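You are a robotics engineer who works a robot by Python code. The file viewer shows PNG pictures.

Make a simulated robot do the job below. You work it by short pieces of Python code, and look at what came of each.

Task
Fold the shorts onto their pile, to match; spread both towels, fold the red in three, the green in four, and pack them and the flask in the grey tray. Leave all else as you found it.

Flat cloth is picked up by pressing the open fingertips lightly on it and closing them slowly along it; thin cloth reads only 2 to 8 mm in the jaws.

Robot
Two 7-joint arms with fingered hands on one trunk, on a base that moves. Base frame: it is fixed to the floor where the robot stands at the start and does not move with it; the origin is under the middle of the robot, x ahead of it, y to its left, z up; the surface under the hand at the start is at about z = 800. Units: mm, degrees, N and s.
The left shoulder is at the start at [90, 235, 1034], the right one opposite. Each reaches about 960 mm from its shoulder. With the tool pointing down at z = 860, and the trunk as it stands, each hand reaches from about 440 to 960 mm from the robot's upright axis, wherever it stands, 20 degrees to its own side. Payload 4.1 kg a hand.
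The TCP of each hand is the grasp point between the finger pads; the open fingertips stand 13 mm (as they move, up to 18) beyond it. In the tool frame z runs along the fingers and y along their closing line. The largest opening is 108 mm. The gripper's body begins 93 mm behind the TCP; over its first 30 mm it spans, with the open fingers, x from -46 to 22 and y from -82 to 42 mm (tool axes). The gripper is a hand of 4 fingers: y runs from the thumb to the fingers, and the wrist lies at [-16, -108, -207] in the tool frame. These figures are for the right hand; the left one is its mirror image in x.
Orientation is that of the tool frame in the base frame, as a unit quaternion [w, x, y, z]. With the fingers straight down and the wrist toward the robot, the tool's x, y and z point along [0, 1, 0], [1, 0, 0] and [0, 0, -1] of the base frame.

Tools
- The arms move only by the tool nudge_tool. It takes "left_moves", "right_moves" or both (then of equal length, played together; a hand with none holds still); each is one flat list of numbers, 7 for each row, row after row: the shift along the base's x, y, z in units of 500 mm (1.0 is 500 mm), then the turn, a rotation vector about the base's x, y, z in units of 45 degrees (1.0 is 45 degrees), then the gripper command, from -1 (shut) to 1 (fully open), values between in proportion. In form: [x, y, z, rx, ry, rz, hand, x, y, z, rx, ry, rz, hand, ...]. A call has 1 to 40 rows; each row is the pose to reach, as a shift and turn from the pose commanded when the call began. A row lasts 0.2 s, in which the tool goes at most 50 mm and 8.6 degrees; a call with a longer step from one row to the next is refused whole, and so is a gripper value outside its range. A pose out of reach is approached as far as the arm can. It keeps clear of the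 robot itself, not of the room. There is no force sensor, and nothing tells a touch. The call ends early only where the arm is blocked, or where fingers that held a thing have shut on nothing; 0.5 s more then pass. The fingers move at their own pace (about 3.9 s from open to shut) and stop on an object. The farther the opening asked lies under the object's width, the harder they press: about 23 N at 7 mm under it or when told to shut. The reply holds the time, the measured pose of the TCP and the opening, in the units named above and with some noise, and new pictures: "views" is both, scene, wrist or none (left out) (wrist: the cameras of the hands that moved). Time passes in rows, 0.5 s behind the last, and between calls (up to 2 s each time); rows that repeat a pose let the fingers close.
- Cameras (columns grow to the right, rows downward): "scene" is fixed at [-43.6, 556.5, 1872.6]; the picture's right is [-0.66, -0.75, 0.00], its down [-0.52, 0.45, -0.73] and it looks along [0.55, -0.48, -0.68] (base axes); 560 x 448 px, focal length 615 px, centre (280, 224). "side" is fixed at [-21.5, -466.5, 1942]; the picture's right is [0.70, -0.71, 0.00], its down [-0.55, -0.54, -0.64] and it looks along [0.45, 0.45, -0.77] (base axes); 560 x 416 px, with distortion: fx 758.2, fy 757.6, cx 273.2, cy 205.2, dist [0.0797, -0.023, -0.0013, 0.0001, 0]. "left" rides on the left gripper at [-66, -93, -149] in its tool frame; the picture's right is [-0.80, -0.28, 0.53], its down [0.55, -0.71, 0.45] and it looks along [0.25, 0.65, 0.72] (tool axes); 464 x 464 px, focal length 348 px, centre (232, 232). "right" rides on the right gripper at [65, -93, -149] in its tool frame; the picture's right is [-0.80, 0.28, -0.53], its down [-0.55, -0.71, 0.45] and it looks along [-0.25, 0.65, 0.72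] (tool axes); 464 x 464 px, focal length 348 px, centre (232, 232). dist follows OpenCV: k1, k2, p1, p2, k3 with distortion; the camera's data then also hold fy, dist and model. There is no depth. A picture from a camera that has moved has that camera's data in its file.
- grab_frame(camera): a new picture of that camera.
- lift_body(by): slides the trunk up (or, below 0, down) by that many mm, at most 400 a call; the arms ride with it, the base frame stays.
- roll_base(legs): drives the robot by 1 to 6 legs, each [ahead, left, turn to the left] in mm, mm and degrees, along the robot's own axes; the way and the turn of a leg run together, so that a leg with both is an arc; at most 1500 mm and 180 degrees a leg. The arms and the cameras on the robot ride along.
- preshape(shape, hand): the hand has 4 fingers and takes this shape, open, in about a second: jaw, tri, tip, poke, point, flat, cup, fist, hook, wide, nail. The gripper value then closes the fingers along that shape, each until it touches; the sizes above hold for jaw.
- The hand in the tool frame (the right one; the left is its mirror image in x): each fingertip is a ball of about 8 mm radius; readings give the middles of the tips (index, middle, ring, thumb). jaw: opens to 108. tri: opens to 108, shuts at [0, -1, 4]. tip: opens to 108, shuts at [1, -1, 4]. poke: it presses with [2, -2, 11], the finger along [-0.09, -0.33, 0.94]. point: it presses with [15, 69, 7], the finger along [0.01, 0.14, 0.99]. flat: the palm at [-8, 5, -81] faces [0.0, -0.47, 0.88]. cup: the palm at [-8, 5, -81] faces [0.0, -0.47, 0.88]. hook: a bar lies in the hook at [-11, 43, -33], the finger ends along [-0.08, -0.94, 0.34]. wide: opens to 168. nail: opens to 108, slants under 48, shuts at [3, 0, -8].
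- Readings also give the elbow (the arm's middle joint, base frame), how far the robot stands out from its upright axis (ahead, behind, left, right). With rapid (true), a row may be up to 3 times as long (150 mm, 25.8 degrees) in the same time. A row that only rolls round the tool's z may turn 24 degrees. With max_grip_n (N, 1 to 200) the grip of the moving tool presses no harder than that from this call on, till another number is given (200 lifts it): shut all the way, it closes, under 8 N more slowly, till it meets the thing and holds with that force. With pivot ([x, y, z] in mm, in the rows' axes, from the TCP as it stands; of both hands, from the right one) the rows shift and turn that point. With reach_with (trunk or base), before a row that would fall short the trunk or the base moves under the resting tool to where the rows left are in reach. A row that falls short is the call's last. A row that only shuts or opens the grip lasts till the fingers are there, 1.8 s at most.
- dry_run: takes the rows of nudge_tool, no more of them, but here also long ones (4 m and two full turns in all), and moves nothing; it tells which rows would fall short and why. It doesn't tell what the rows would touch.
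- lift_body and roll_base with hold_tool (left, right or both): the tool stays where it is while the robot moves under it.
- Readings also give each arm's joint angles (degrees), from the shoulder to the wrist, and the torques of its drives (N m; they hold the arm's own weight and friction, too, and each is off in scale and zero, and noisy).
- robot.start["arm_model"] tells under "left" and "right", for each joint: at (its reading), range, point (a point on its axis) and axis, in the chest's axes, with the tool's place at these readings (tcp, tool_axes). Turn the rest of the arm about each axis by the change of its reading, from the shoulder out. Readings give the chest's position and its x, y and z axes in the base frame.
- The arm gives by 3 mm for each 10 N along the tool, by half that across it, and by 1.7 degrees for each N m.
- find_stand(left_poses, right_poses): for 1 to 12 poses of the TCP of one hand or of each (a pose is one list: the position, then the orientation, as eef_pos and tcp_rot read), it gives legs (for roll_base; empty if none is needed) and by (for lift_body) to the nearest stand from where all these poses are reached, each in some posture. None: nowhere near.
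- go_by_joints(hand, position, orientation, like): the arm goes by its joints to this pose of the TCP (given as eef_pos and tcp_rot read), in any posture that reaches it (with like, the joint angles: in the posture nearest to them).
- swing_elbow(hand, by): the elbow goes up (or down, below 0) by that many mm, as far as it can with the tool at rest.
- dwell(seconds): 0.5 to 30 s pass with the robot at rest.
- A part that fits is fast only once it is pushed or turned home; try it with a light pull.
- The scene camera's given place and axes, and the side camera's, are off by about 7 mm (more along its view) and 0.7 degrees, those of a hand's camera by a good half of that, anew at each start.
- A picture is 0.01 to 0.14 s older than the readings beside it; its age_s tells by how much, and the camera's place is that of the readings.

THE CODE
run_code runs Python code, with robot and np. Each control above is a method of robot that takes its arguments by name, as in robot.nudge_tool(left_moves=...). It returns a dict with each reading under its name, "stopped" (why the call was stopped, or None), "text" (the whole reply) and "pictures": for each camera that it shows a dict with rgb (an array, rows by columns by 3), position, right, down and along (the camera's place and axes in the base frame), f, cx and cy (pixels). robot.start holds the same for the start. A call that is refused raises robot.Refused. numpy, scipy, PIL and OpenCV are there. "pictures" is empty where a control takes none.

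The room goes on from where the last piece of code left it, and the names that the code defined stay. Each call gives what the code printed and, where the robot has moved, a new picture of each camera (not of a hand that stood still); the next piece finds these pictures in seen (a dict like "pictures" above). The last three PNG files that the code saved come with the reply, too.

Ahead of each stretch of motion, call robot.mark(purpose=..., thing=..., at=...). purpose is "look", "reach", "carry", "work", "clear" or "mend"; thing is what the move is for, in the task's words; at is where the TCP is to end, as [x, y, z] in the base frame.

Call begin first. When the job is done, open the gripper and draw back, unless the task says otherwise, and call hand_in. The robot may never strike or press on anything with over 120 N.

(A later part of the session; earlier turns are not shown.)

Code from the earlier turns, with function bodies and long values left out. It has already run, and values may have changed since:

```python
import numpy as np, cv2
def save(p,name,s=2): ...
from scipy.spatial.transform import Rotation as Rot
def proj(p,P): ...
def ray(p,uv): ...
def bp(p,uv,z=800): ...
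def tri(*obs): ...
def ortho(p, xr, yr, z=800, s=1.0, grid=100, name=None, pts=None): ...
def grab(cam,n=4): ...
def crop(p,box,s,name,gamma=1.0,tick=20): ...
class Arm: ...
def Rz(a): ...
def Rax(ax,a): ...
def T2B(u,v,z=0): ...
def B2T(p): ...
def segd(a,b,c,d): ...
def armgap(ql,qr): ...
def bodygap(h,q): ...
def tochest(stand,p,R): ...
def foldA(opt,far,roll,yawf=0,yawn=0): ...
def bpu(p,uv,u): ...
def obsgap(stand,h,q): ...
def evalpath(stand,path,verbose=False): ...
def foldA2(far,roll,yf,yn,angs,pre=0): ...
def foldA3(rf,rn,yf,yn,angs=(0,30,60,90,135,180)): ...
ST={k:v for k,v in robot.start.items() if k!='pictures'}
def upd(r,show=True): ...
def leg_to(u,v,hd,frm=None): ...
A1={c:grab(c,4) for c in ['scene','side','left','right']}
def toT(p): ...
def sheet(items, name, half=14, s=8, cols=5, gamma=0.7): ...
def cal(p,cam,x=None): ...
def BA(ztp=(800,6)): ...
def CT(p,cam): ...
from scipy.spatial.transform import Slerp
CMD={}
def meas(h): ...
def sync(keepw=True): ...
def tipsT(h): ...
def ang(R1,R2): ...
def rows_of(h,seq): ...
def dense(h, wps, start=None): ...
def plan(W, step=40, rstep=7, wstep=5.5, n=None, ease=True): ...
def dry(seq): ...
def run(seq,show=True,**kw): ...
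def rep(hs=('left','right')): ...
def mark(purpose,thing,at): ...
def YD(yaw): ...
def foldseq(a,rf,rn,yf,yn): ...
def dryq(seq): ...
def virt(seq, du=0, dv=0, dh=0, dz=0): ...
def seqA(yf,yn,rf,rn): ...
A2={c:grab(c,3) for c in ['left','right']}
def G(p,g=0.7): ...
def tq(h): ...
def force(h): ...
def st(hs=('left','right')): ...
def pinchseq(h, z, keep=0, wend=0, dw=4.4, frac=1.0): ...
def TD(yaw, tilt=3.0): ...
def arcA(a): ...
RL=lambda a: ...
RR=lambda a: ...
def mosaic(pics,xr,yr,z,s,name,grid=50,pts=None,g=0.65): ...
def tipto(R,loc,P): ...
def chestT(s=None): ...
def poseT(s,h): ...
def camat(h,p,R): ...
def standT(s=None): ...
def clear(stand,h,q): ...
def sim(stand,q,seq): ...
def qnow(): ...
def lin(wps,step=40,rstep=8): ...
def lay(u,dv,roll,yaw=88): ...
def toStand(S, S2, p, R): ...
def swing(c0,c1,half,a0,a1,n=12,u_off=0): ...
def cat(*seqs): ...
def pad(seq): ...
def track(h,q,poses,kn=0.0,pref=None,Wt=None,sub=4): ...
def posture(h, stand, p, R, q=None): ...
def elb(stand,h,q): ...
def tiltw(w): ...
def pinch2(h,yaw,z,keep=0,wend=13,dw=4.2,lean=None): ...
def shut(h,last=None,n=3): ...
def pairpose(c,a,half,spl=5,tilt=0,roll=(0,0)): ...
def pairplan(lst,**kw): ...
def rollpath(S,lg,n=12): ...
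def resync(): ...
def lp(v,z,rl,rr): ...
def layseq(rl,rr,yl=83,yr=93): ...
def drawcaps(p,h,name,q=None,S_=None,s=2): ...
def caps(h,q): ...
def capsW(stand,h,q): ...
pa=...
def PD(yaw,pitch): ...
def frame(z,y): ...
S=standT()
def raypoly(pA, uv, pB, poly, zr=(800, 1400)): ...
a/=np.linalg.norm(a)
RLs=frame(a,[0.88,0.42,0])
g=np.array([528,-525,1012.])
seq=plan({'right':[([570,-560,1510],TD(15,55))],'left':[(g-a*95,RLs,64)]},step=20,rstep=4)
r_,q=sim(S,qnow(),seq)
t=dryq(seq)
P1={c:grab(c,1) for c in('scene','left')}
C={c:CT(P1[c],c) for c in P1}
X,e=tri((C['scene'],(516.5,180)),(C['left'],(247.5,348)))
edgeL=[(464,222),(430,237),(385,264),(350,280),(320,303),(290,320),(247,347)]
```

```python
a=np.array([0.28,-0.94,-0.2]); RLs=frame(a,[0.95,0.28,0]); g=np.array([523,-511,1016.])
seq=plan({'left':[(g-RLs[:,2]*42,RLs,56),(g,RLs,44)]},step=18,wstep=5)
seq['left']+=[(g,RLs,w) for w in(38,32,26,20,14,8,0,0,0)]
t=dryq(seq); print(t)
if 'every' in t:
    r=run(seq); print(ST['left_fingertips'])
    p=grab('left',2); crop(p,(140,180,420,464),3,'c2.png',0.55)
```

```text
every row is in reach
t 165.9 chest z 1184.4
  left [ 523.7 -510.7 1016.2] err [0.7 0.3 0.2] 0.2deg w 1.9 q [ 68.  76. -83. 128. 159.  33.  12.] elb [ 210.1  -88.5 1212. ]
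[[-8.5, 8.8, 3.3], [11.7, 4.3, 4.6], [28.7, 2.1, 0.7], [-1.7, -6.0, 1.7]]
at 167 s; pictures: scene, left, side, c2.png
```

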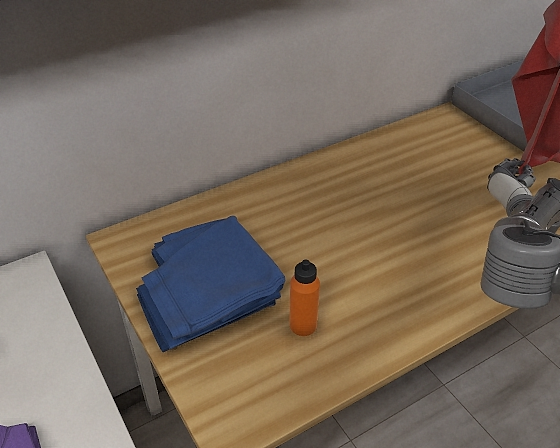

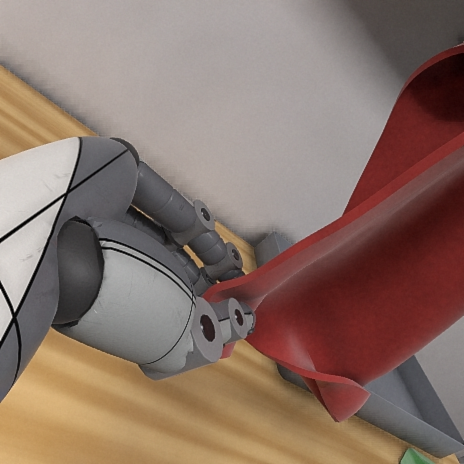

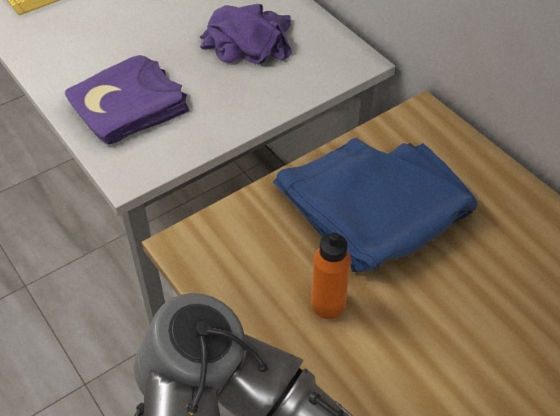

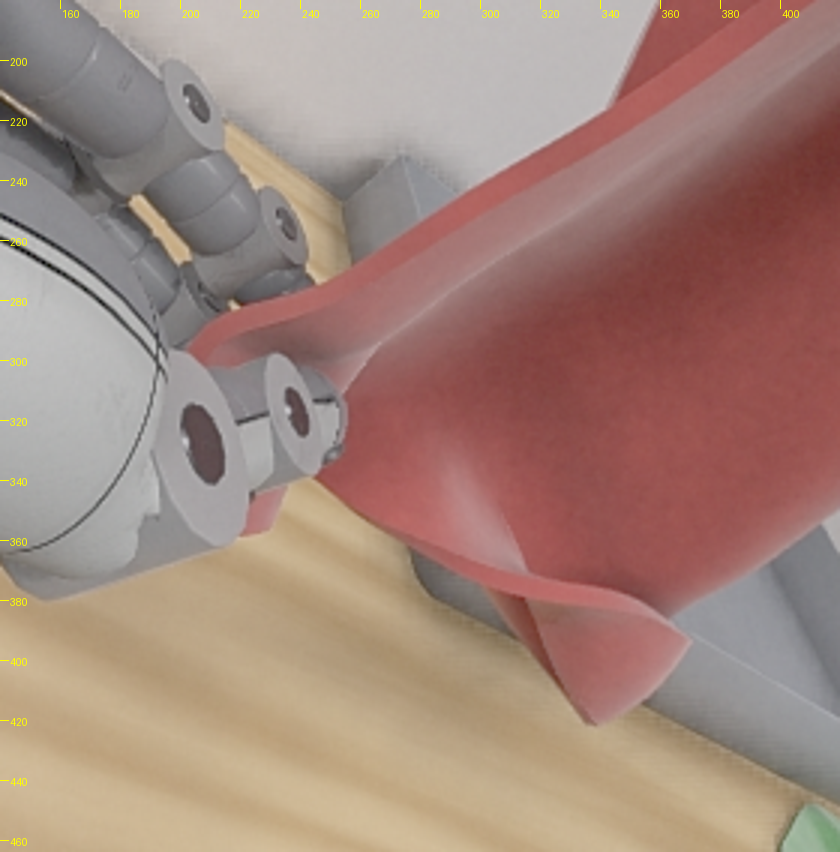

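```python
S=standT()
def between(R0,R1,k): return Slerp([0,1],Rot.from_matrix([R0,R1]))(k).as_matrix()
def level(cen,D,RL1,RR1,ks=(.25,.5,.75,1),slack=25,d1=(0,1,0)):
    pl,Rl,_=CMD['left']; pr,Rr,_=CMD['right']; c0=(pl+pr)/2; d0=(pl-pr); D0=np.linalg.norm(d0); d0/=D0; d1=np.array(d1,float)
    ax=np.cross(d0,d1); A=np.degrees(np.arctan2(np.linalg.norm(ax),d0@d1)); L=[];Rr_=[]
    for k in ks:
        d=Rax(ax,A*k)@d0; c=c0+(np.array(cen)-c0)*k; Dk=D0+(D-D0)*k-slack*np.sin(np.pi*k)
        L.append((c+d*Dk/2,between(Rl,RL1,k),0)); Rr_.append((c-d*Dk/2,between(Rr,RR1,k),0))
    return {'left':L,'right':Rr_}
seq=plan(level([600,-560,1230],482,TD(-8,35),TD(8,35)),step=30,rstep=6)
r_,q=sim(S,qnow(),seq); t=dryq(seq); print(len(seq['right']),r_,t,[np.degrees(q[h]).round() for h in q],elb(S,'left',q['left']))
if 'every' in t and min(r_['flask'],r_['shelf'],r_['table'])>30:
    mark('work','red towel',[600,-319,1230]); r=run(seq)
    upd(robot.dwell(seconds=1.0),False)
    P1={c:grab(c,1) for c in('scene','left','right')}
    crop(P1['scene'],(380,0,560,260),4,'c1.png',0.55)
```

```text
15 {'err': 129, 'flask': 309, 'table': 189, 'shelf': 999, 'wall': 387, 'arms': 349, 'body': 252, 'ext': 549} left hand would fall short: row 9, 10, 11, 12, 13, 14, 15 (row 9: joint 3, 5 at its end (1 is at the shoulder); short by 12.0 mm and 3.0 degrees; anot [array([ 130.,   73., -145.,   95.,  162.,   12.,  -29.]), array([ 99.,  71., -88., 124.,  30., -59.,  93.])] [ 189.3 -164.9 1434.7]
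at 167 s; pictures: scene, side
```

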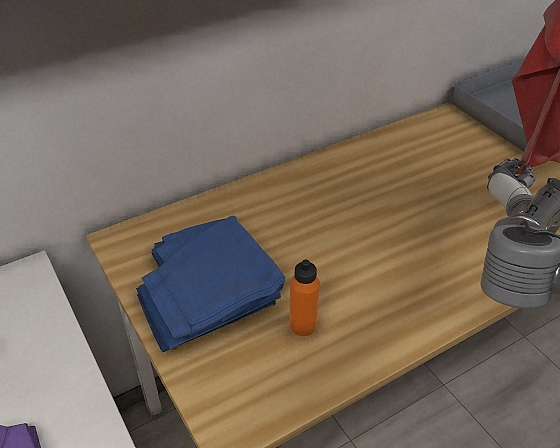

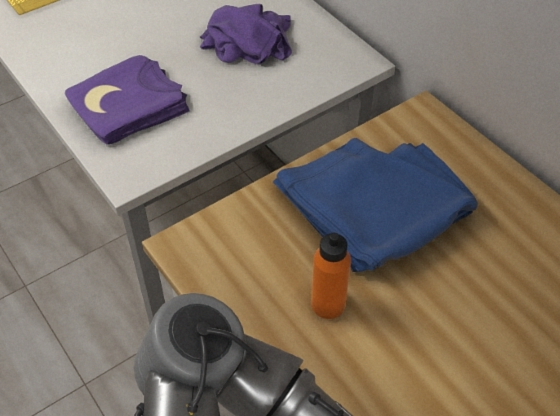

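```python
Rmid=frame([0.1,-1,-0.4],[1,0.1,0])
for cen in ([600,-560,1200],[600,-540,1160]):
    W=level(cen,482,TD(-8,25),TD(8,30),ks=(.3,.6,.8,1))
    W['left'][0]=(W['left'][0][0],between(CMD['left'][1],Rmid,.6),0); W['left'][1]=(W['left'][1][0],Rmid,0); W['left'][2]=(W['left'][2][0],Rax([1,0,0],-35)@TD(-8,5),0)
    seq=plan(W,step=30,rstep=6)
    r_,q=sim(S,qnow(),seq); t=dryq(seq); print(len(seq['right']),r_,t,[np.degrees(q[h]).round() for h in q],elb(S,'left',q['left']))
    Q=track('left',qnow()['left'],[tochest(S,p,R) for p,R,w in seq['left']],0.005); print(np.degrees(np.array(Q))[::2].round())
    if 'every' in t: break
```

```text
22 {'err': 0, 'flask': 248, 'table': 185, 'shelf': 999, 'wall': 450, 'arms': 351, 'body': 251, 'ext': 534} every row is in reach [array([ 91.,  90., -85., 120.,  50., -43.,  68.]), array([ 97.,  70., -87., 124.,  34., -60.,  91.])] [ 143.6  -73.9 1318.7]
[[ 67.  78. -83. 127. 157.  30.  14.]
 [ 68.  83. -82. 123. 153.  18.  17.]
 [ 66.  87. -78. 119. 149.   6.  22.]
 [ 62.  89. -69. 114. 145.  -5.  25.]
 [ 61.  90. -64. 109. 144. -14.  26.]
 [ 74.  92. -75. 109. 131. -18.  33.]
 [ 82.  92. -81. 110. 117. -22.  39.]
 [ 87.  91. -83. 110. 106. -28.  42.]
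 [ 91.  92. -86. 114.  84. -30.  55.]
 [ 91.  92. -86. 117.  67. -35.  64.]
 [ 92.  91. -85. 120.  53. -41.  68.]]
at 167 s; pictures: scene, side
```

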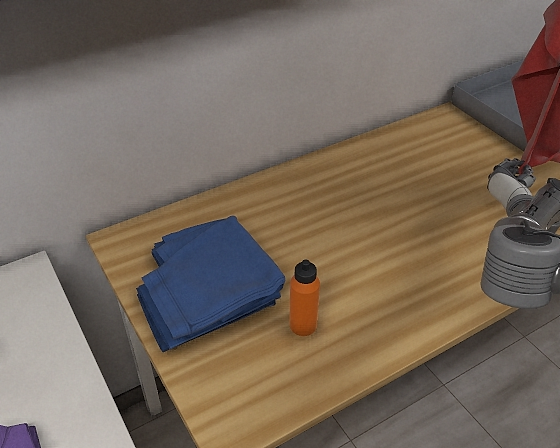

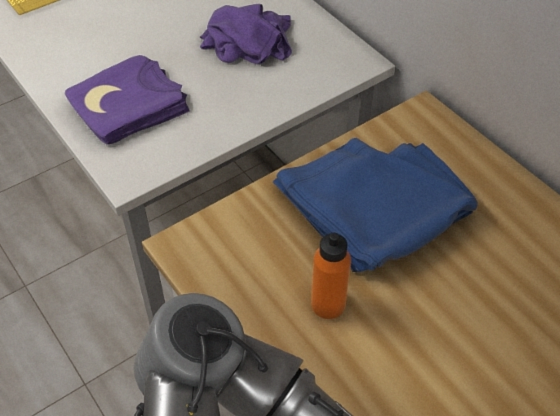

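```python
mark('work','red towel',[600,-319,1200]); r=run(seq)
upd(robot.dwell(seconds=1.0),False)
P1={c:grab(c,1) for c in('scene','left','right')}
crop(P1['scene'],(380,0,560,260),4,'c1.png',0.55); print(ST['left_fingertips'],ST['right_fingertips'])
```

```text
t 171.5 chest z 1181.5
  left [ 600.8 -319.9 1200.9] err [ 0.8 -0.9  0.9] 0.3deg w 1.1 q [ 87.  90. -78. 121.  51. -46.  67.] elb [ 144.1  -70.5 1306. ]
  right [ 600.3 -801.9 1199.8] err [ 0.3 -0.9 -0.2] 0.2deg w 5.0 q [103.  72. -94. 124.  34. -58.  94.] elb [  231.5 -1140.2  1345. ]
[[-8.1, 10.2, 2.5], [11.2, 3.0, 5.0], [27.8, 1.8, -0.4], [-1.7, -6.0, 1.7]] [[9.1, 13.2, 4.7], [-8.3, 13.8, 6.5], [-27.0, 6.9, 1.3], [2.0, -5.5, 1.7]]
at 174 s; pictures: scene, right, left, side, c1.png
```

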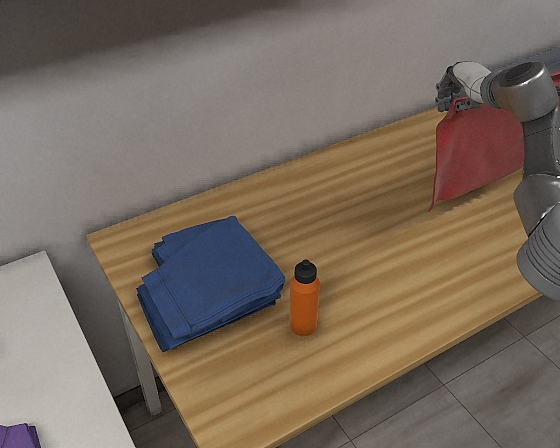

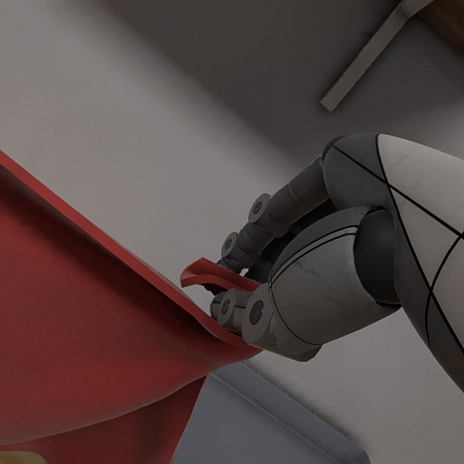

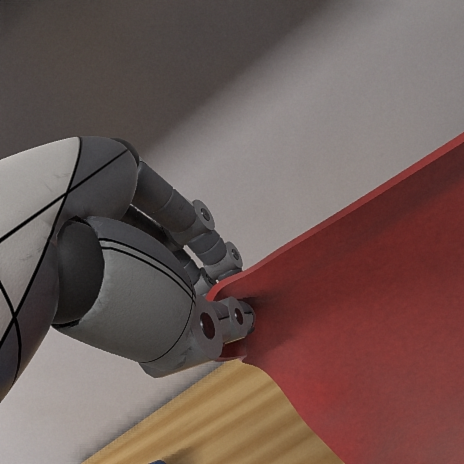

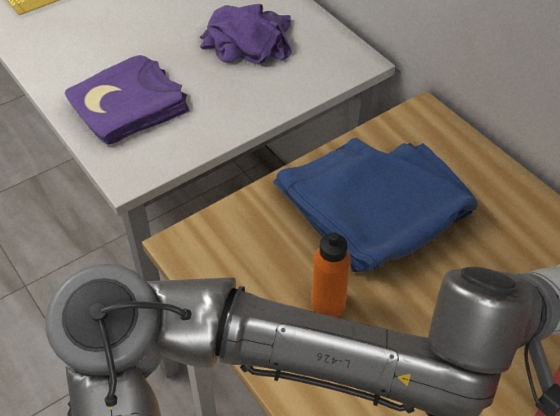

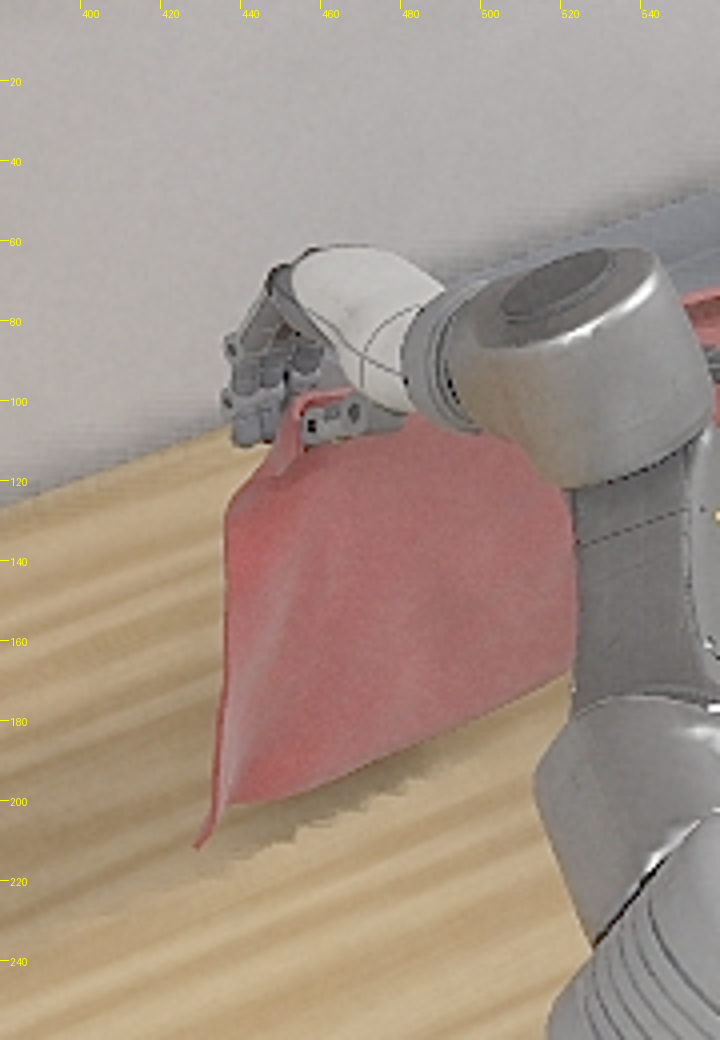

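```python
mark('carry','red towel',[455,-95,825])
S=standT(); S4=(-90,-420,0,S[3])
r=upd(robot.roll_base(legs=[leg_to(*S4[:3])]),False); print(r['stopped']); sync(); rep(); S=standT(); print(S)
seq=plan({'left':[([755,-96,1150],TD(-6,28),0)],'right':[([750,-594,1150],Rz(-62)@TD(0,12),0)]},step=22,rstep=6)
r_,q=sim(S,qnow(),seq); t=dryq(seq); print(len(seq['right']),r_,t,[np.degrees(q[h]).round() for h in q],elb(S,'left',q['left']))
if 'every' in t and min(r_['flask'],r_['shelf'],r_['table'])>30:
    r=run(seq); upd(robot.dwell(seconds=0.6),False)
    P1={c:grab(c,1) for c in('scene','side','right')}
    crop(P1['scene'],(280,0,560,260),4,'c1.png',0.55)
```

```text
None
t 176.6 chest z 1181.5
  left [ 598.1  -81.4 1200.7] err [0. 0. 0.] 0.0deg w 0.8 q [ 87.  90. -78. 121.  51. -46.  67.] elb [ 136.   158.5 1306. ]
  right [ 607.4 -563.4 1200.2] err [0. 0. 0.] 0.0deg w 5.0 q [103.  72. -94. 124.  34. -58.  94.] elb [ 246.4 -909.3 1345. ]
(np.float64(-91.05779822569885), np.float64(-416.37468388734675), 0.6000000000000014, 1181.5)
14 {'err': 0, 'flask': 227, 'table': 344, 'shelf': 224, 'wall': 302, 'arms': 233, 'body': 299, 'ext': 697} every row is in reach [array([ 82.,  68., -77.,  90.,  45., -37.,  62.]), array([103.,  27., -95.,  53.,  68., -98., 105.])] [ 260.8   94.  1251.1]
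t 180.8 chest z 1182.2
  left [ 755.4  -95.7 1149.6] err [ 0.4  0.3 -0.4] 0.2deg w 0.8 q [ 83.  69. -79.  92.  44. -37.  64.] elb [ 254.4   95.7 1258. ]
  right [ 750.4 -592.8 1150.3] err [0.4 1.2 0.3] 0.1deg w 2.1 q [104.  28. -95.  56.  69. -98. 106.] elb [ 371.1 -656.4 1310. ]
at 183 s; pictures: scene, right, left, side, c1.png
```

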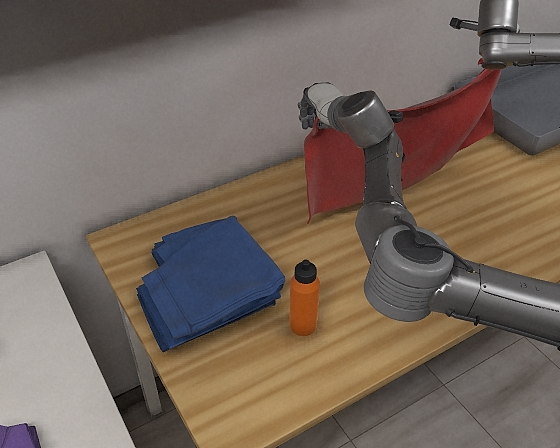

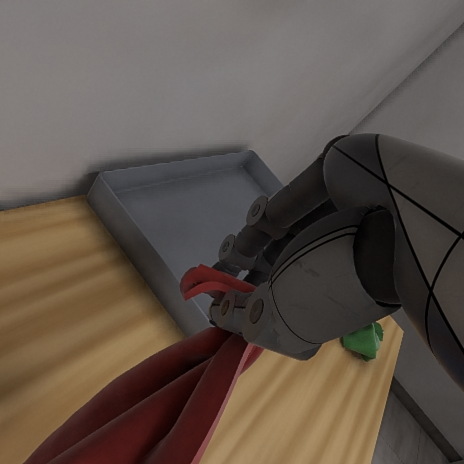

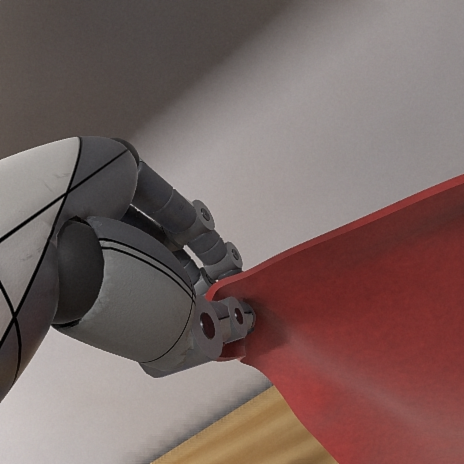

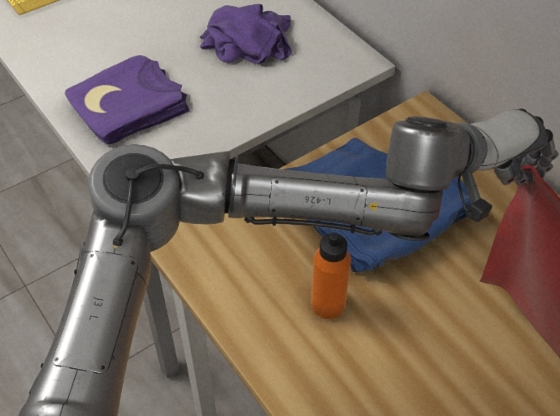

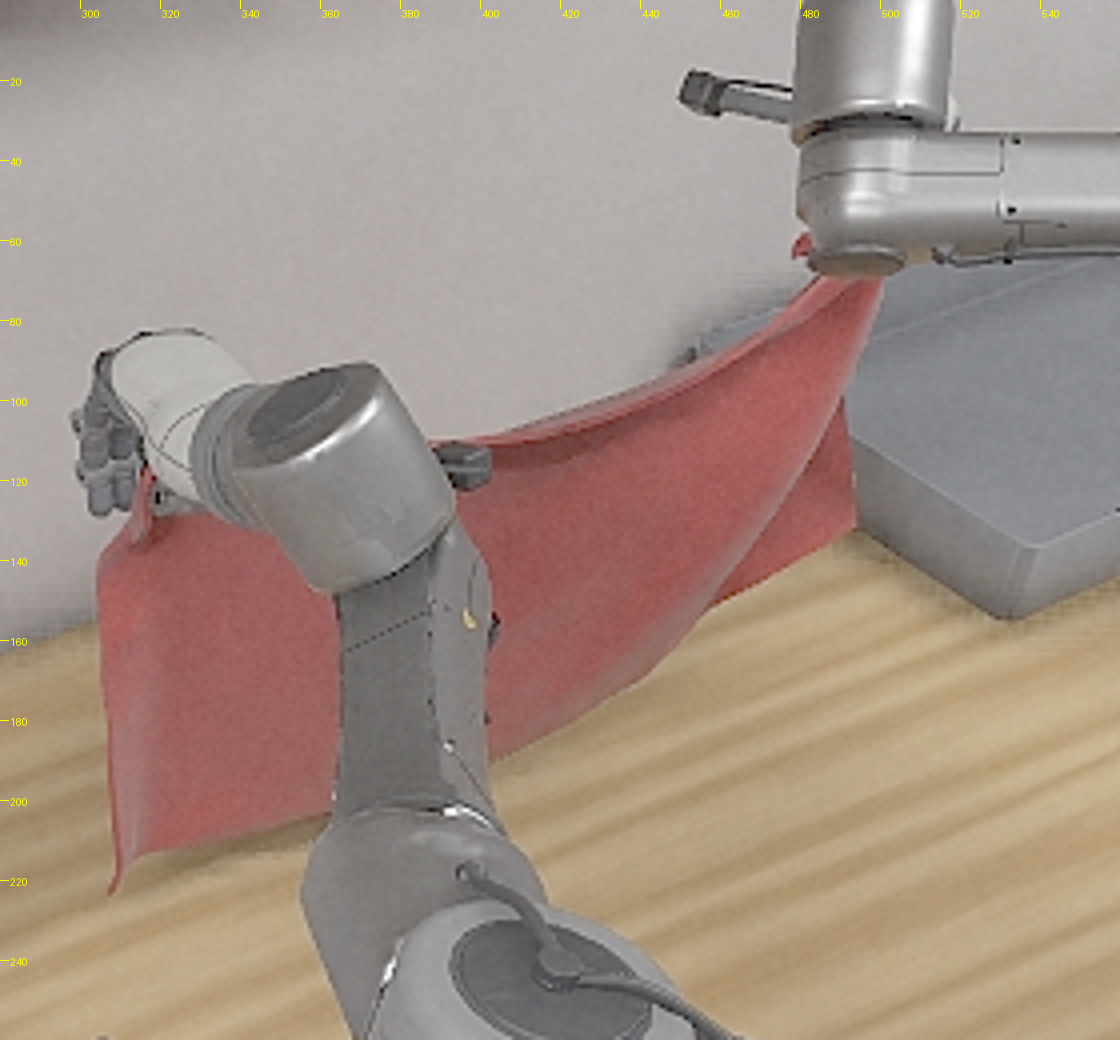

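```python
C={c:CT(P1[c],c) for c in P1}
print(tri((C['scene'],(307.5,223)),(C['side'],(481,281))))
o,d=ray(C['scene'],(494,131)); print([o+d*(z-o[2])/d[2] for z in (820,850,880,910)])
o,d=ray(C['scene'],(402,190)); print([o+d*(z-o[2])/d[2] for z in (805,820,850)])
crop(P1['side'],(440,130,560,380),4,'c1.png',0.55); crop(P1['right'],(0,230,330,464),3.5,'c2.png',0.5)
```

```text
(array([754.2, -82.2, 871.5]), [0.3, 0.3])
[array([ 847.9, -813.3,  820. ]), array([ 819.8, -774.7,  850. ]), array([ 791.7, -736.1,  880. ]), array([ 763.6, -697.4,  910. ])]
[array([ 790.2, -413.5,  805. ]), array([ 777.1, -400.1,  820. ]), array([ 751.1, -373.3,  850. ])]
at 183 s; pictures: c1.png, c2.png
```

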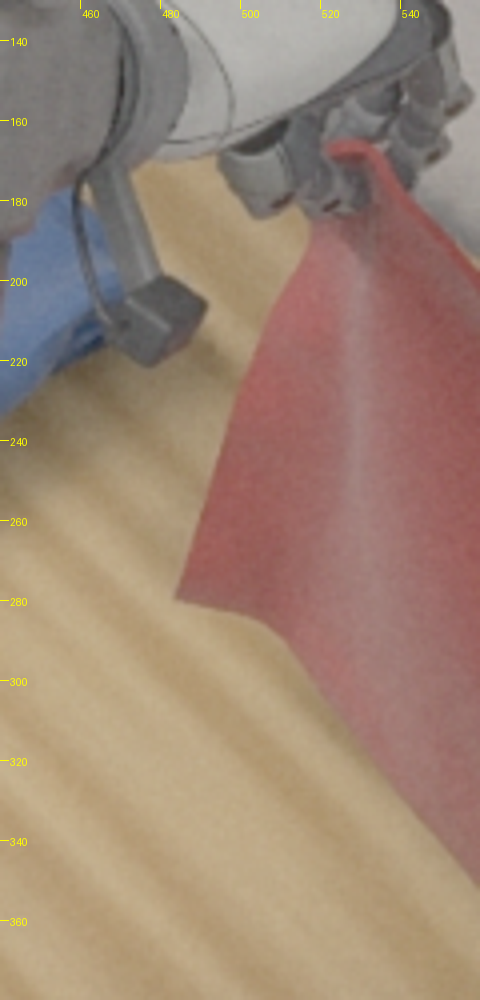

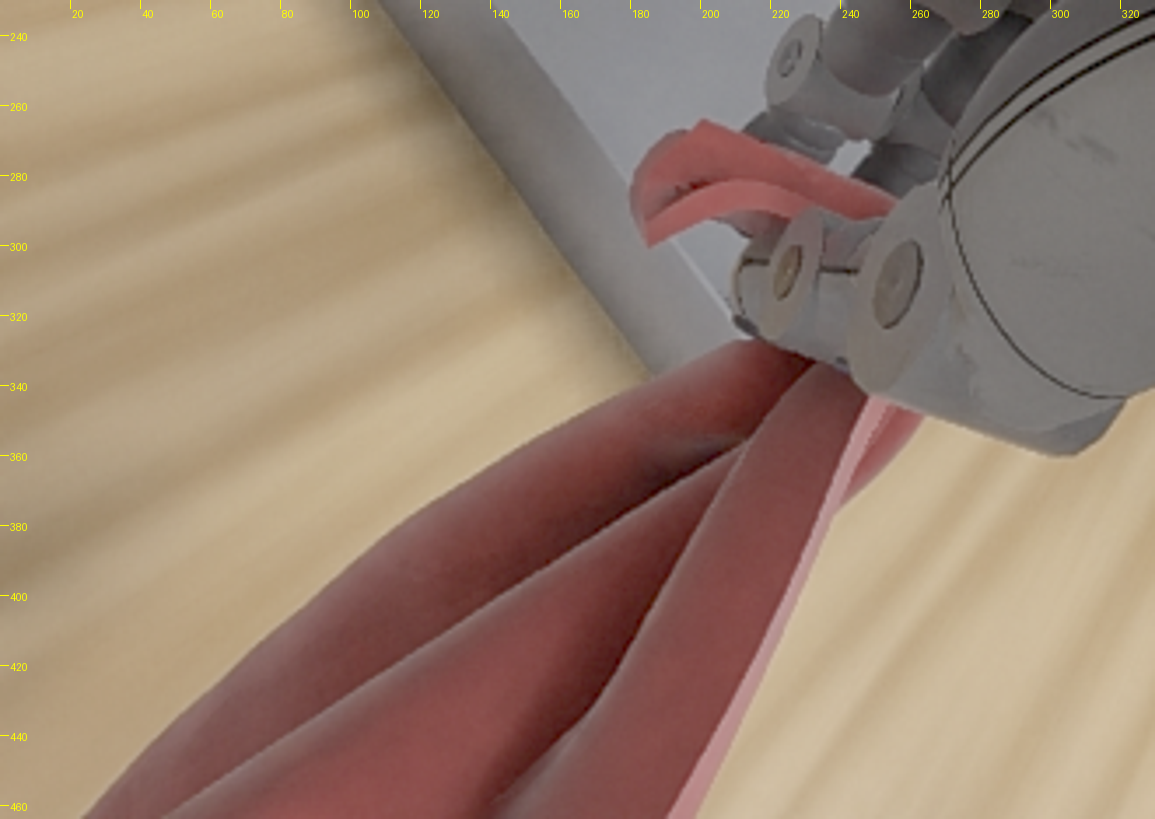

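```python
mark('work','red towel',[430,-95,824])
path=[(752,1090,0),(700,1045,.2),(610,965,.5),(525,885,.8),(465,836,1),(430,824,1)]
seq=plan({'left':[([u,-95,z],TD(-6,28),0) for u,z,k in path],'right':[([u-5*(1-k)+10*k,-604,z+2*k],Rz(-62)@TD(0,12),0) for u,z,k in path]},step=24)
r_,q=sim(S,qnow(),seq); t=dryq(seq); print(len(seq['right']),r_,t,[np.degrees(q[h]).round() for h in q],elb(S,'left',q['left']),elb(S,'right',q['right']))
if 'every' in t and min(r_['flask'],r_['shelf'],r_['table'])>20:
    r=run(seq)
    P1={c:grab(c,2) for c in('scene','side','right','left')}
    mosaic([('scene',P1['scene'])],(340,860),(-760,40),803,1.5,'o1.png')
```

```text
22 {'err': 0, 'flask': 86, 'table': 50, 'shelf': 237, 'wall': 302, 'arms': 237, 'body': 194, 'ext': 694} every row is in reach [array([ 14.,  76., -62., 124., -34., -46., 106.]), array([  77.,   41., -105.,  126.,   55., -113.,  170.])] [  46.9  186.8 1075.7] [ 356.9 -790.6 1152.1]
t 188.8 chest z 1181.3
  left [429.3 -94.6 824.3] err [-0.7  0.4  0.3] 0.3deg w 0.8 q [ 17.  78. -66. 124. -36. -47. 110.] elb [  52.8  187.7 1089. ]
  right [ 439.5 -603.3  827.2] err [-0.5  0.7  1.2] 0.1deg w 2.1 q [  79.   40. -106.  126.   56. -112.  171.] elb [ 358.3 -787.5 1162. ]
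at 189 s; pictures: scene, right, left, side, o1.png
```

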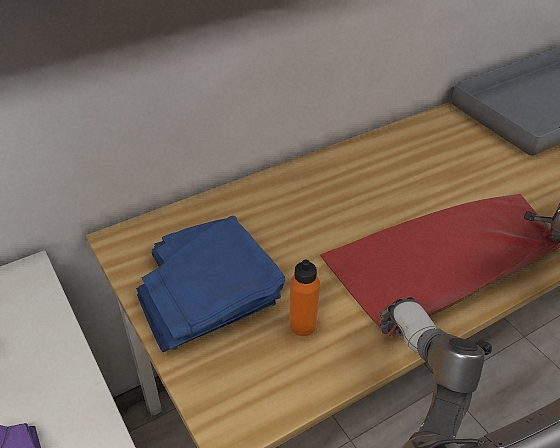

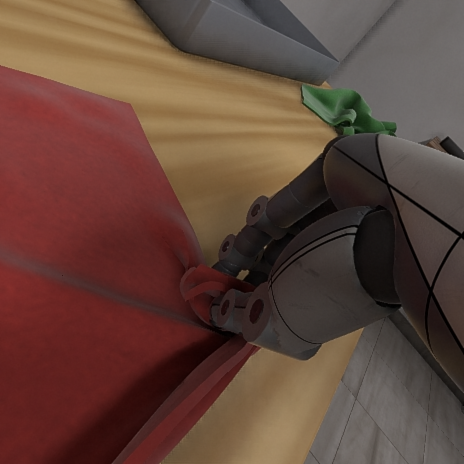

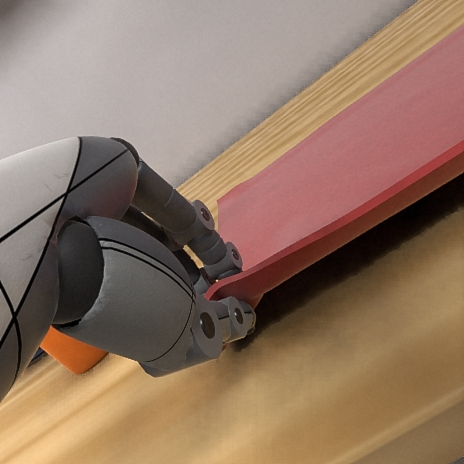

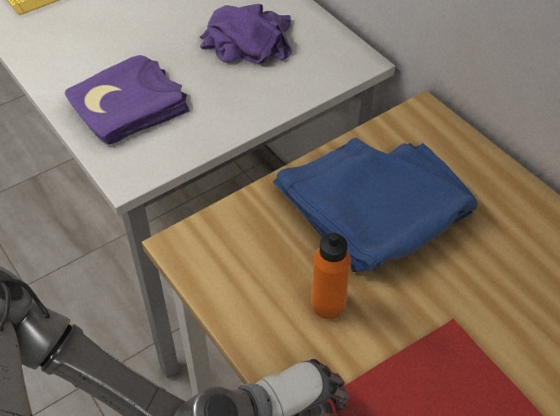

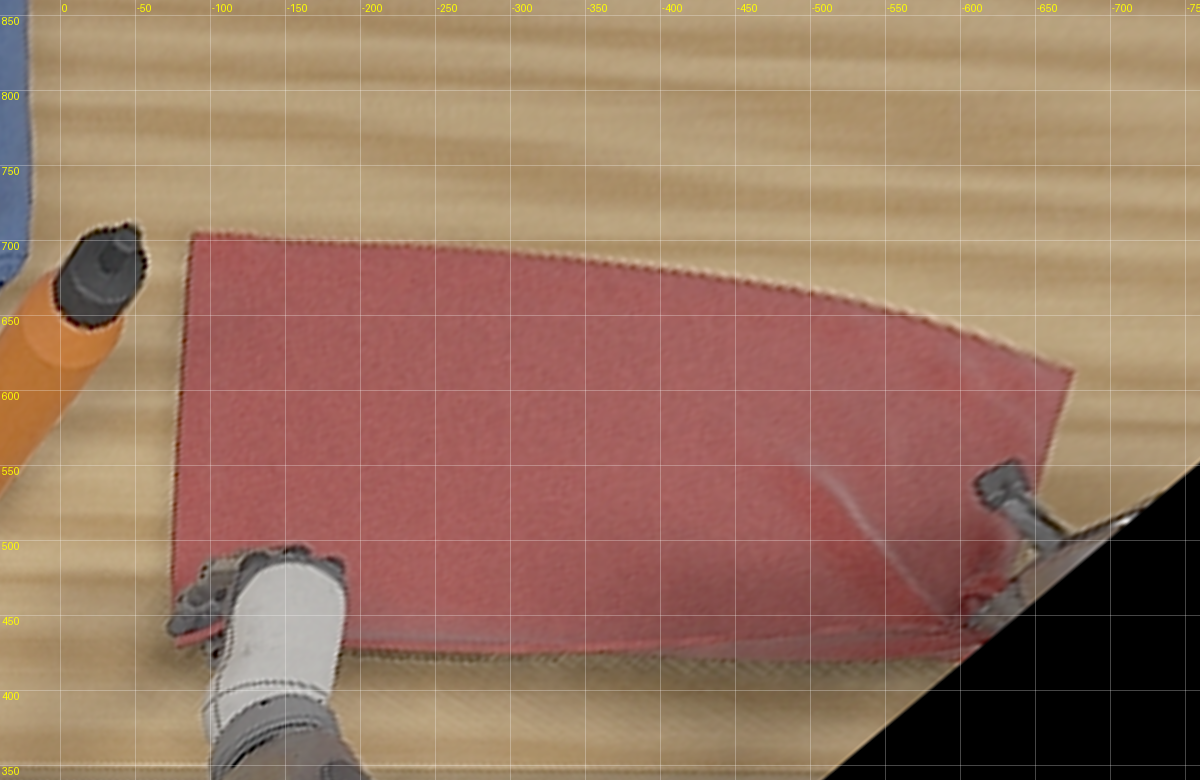

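```python
mark('clear','red towel',[470,-680,900])
p0,R0,_=CMD['right']
seq={'right':[(p0+[0,-1,0]*np.array(w/8),R0,w) for w in(8,14,20,26,32,38,44,50,50)]}
r=run(seq,show=False)
seq=plan({'right':[(CMD['right'][0]+[0,-6,45],Rz(-55)@TD(0,8),56),([450,-680,935],TD(-5,4),70)]})
t=dryq(seq); print(t)
if 'every' in t: r=run(seq)
P1={c:grab(c,2) for c in('scene','right')}
mosaic([('scene',P1['scene']),('right',P1['right'])],(340,740),(-780,-380),804,1.75,'o1.png')
crop(P1['right'],(0,180,330,464),3.3,'c2.png',0.5)
```

```text
every row is in reach
t 196.6 chest z 1182.1
  right [ 450.8 -679.3  935.1] err [0.8 0.7 0.1] 0.3deg w 69.3 q [  87.   81. -114.  142.   24.  -64.  110.] elb [ 200.9 -969.  1277. ]
at 197 s; pictures: scene, right, side, o1.png, c2.png
```

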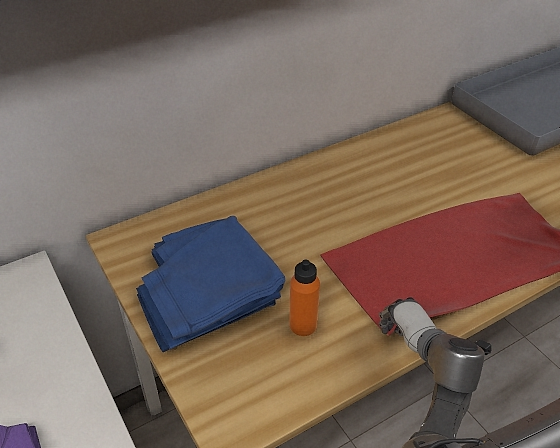

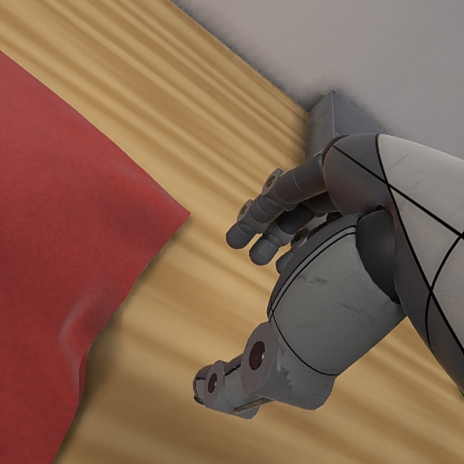

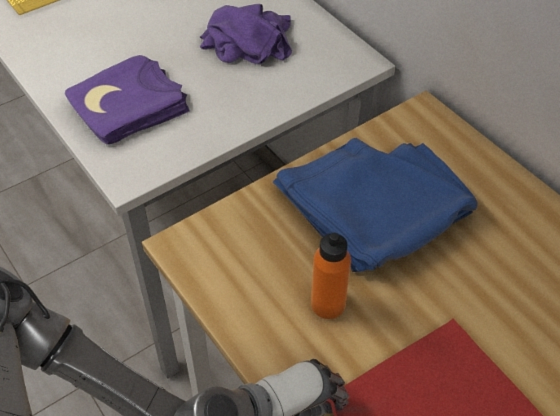

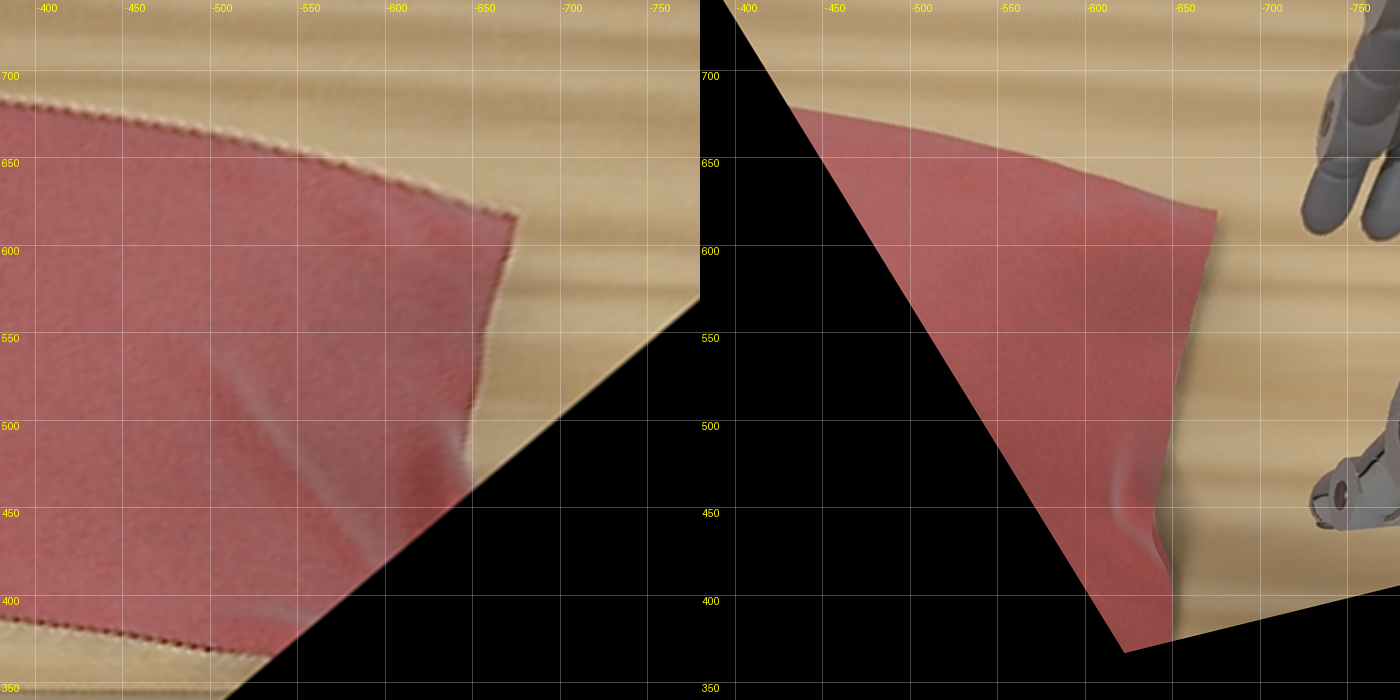

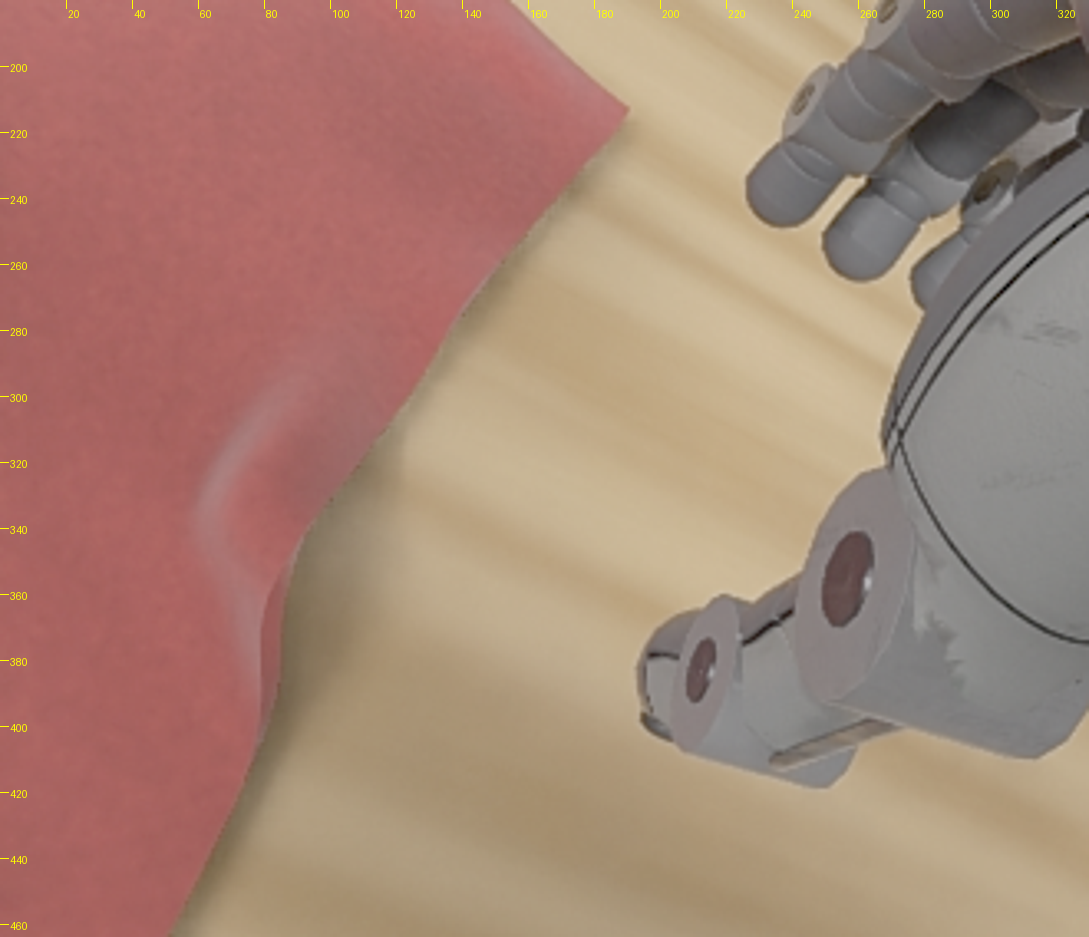

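```python
S=standT(); pl,Rl,_=CMD['left']; Rr=TD(-8,2.8)
L=[(pl+[-w*.35,0,w*.22],Rl,w) for w in(8,14,20,26,32,38)]+[(pl+[-24,0,10],Rl,42),(pl+[-42,0,16],Rl,46),(pl+[-55,-2,36],Rl,50),(pl+[-55,-6,70],TD(-6,22),54),(pl+[-45,-12,110],TD(-6,15),58),(pl+[-35,-20,140],TD(-6,10),60)]
Rs=plan({'right':[([560,-648,870],Rr,44),([568,-645,828],),([568,-645,813.5],)]},step=24)['right']
n=max(len(L),len(Rs)); seq={'left':L+[L[-1]]*(n-len(L)),'right':Rs+[Rs[-1]]*(n-len(Rs))}
r_,q=sim(S,qnow(),seq); t=dryq(seq); print(n,r_,t)
if 'every' in t and r_['flask']>20:
    mark('work','red towel',[638,-660,813.5]); r=run(seq,show=False); st(['right'])
    r=run(cat(plan({'right':[([638,-661,813.5],)]},step=9),{'right':[(np.array([638,-661,z]),Rr,44) for z in(820,840,875,910,930)]}))
    P1={c:grab(c,2) for c in('scene','right')}
    mosaic([('scene',P1['scene'])],(320,780),(-760,40),804,1.6,'o1.png')
```

```text
12 {'err': 30, 'flask': 141, 'table': 53, 'shelf': 999, 'wall': 465, 'arms': 355, 'body': 235, 'ext': 482} left hand would fall short: row 12 (row 12: joint 3, 4 at its end (1 is at the shoulder); short by 26.0 mm and 4.0 degrees; another posture of the arm
at 197 s; pictures: scene, side
```

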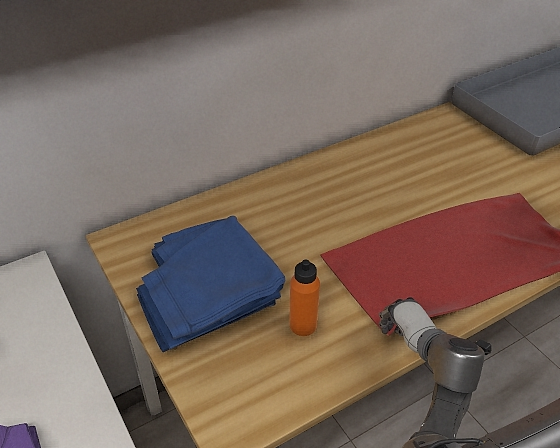

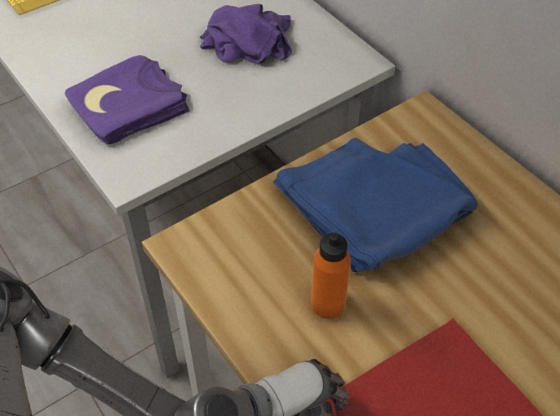

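```python
L=L[:8]+[(pl+[-48,-2,40],Rl,50),(pl+[-25,-8,72],TD(-6,22),54),(pl+[10,-18,102],TD(-6,15),58),(pl+[45,-30,125],TD(-6,10),60),(pl+[75,-45,140],TD(-6,6),60)]
n=max(len(L),len(Rs)); seq={'left':L+[L[-1]]*(n-len(L)),'right':Rs+[Rs[-1]]*(n-len(Rs))}
r_,q=sim(S,qnow(),seq); t=dryq(seq); print(n,r_,t)
if 'every' in t and r_['flask']>20:
    mark('work','red towel',[638,-660,813.5]); r=run(seq,show=False); st(['right'])
    r=run(cat(plan({'right':[([638,-661,813.5],)]},step=9),{'right':[(np.array([638,-661,z]),Rr,44) for z in(820,840,875,910,930)]}))
    P1={c:grab(c,2) for c in('scene','right')}
    mosaic([('scene',P1['scene'])],(320,780),(-760,40),804,1.6,'o1.png')
```

```text
13 {'err': 0, 'flask': 141, 'table': 53, 'shelf': 999, 'wall': 465, 'arms': 360, 'body': 240, 'ext': 482} every row is in reach
  right cmd z 813.5 err [0.9 1.2 2.4] w 44.9 tipz [3.8, 3.8, -0.5, 3.6] F [-12.5  -3.   35.7]
t 203.0 chest z 1181.7
  right [ 637.9 -659.8  930. ] err [-0.1  1.2 -0. ] 0.2deg w 44.3 q [  93.   62. -112.  107.   45.  -50.   99.] elb [ 298.3 -881.1 1280. ]
at 203 s; pictures: scene, right, left, side, o1.png
```

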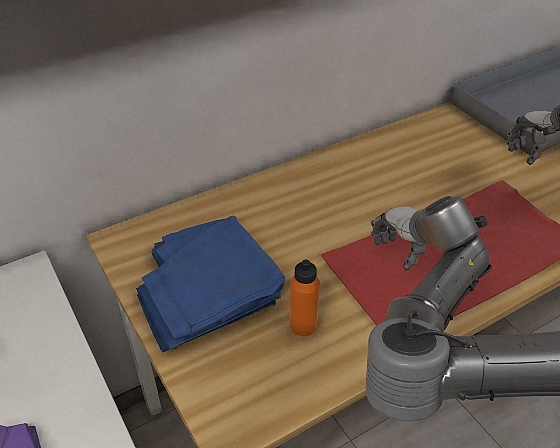

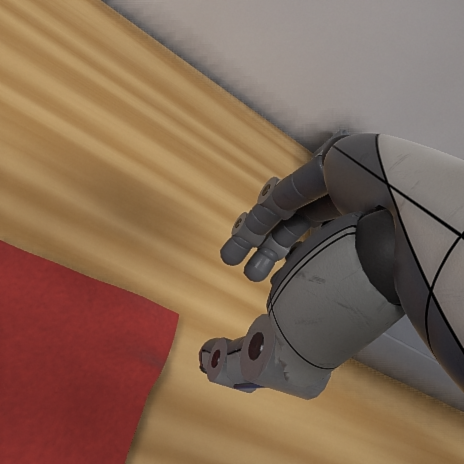

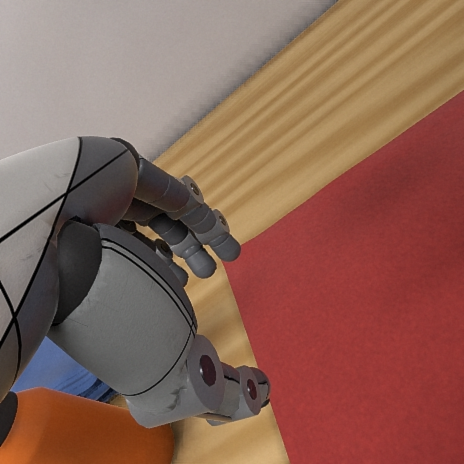

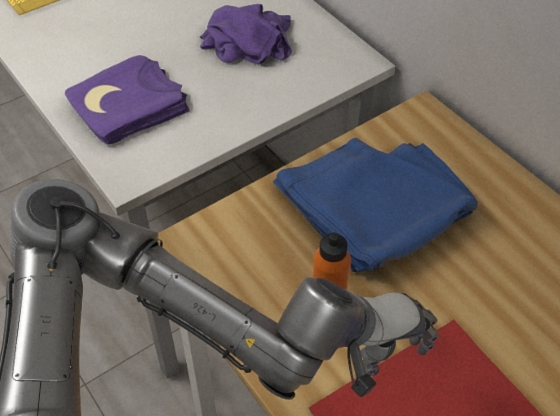

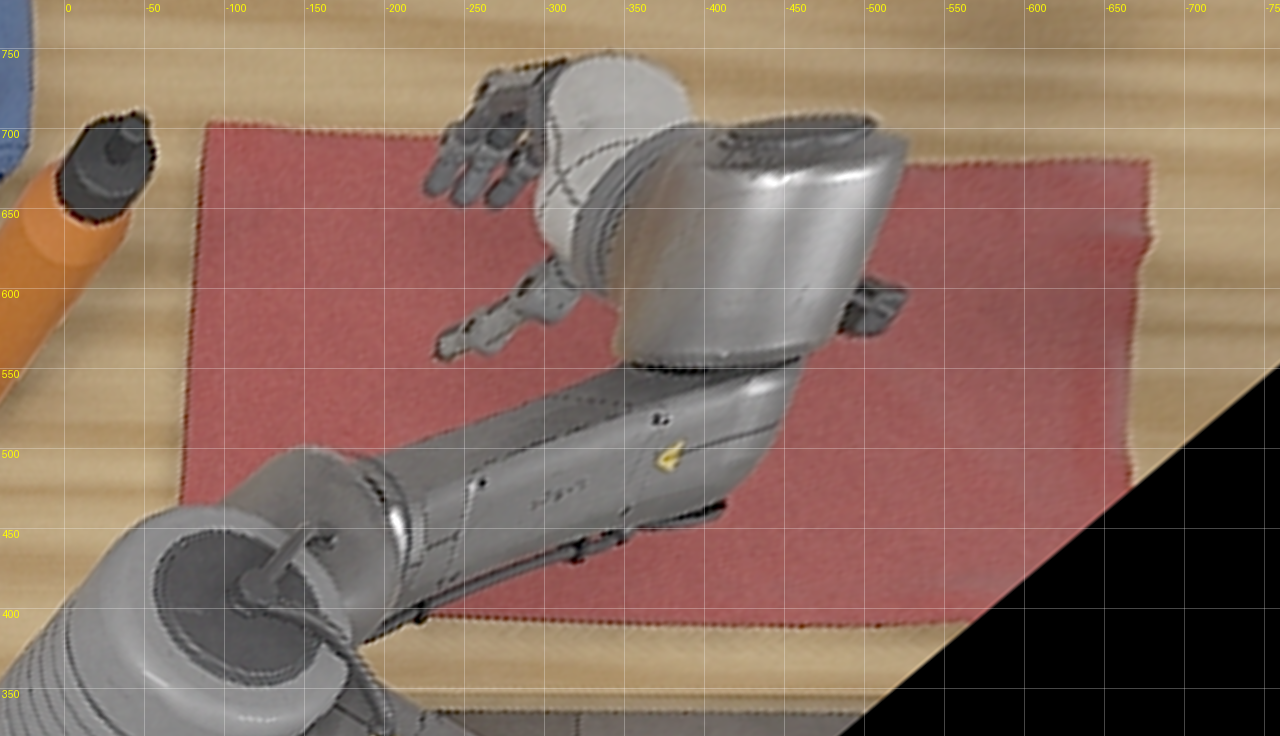

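```python
c1=CT(A1['right'],'right'); c2=CT(A2['right'],'right')
crop(A1['right'],(230,0,464,464),2.2,'c1.png',0.5); crop(A2['right'],(230,0,464,464),2.2,'c2.png',0.5)
for uv in [(352,362),(375,410),(398,460)]: print(bp(c1,uv,0))
crop(pa,(330,0,464,300),3.4,'c3.png',0.5)
```

```text
[   29.9 -2560.8     0. ]
[ -238.8 -2591.6     0. ]
[ -495.8 -2613.9     0. ]
at 203 s; pictures: c1.png, c2.png, c3.png
```

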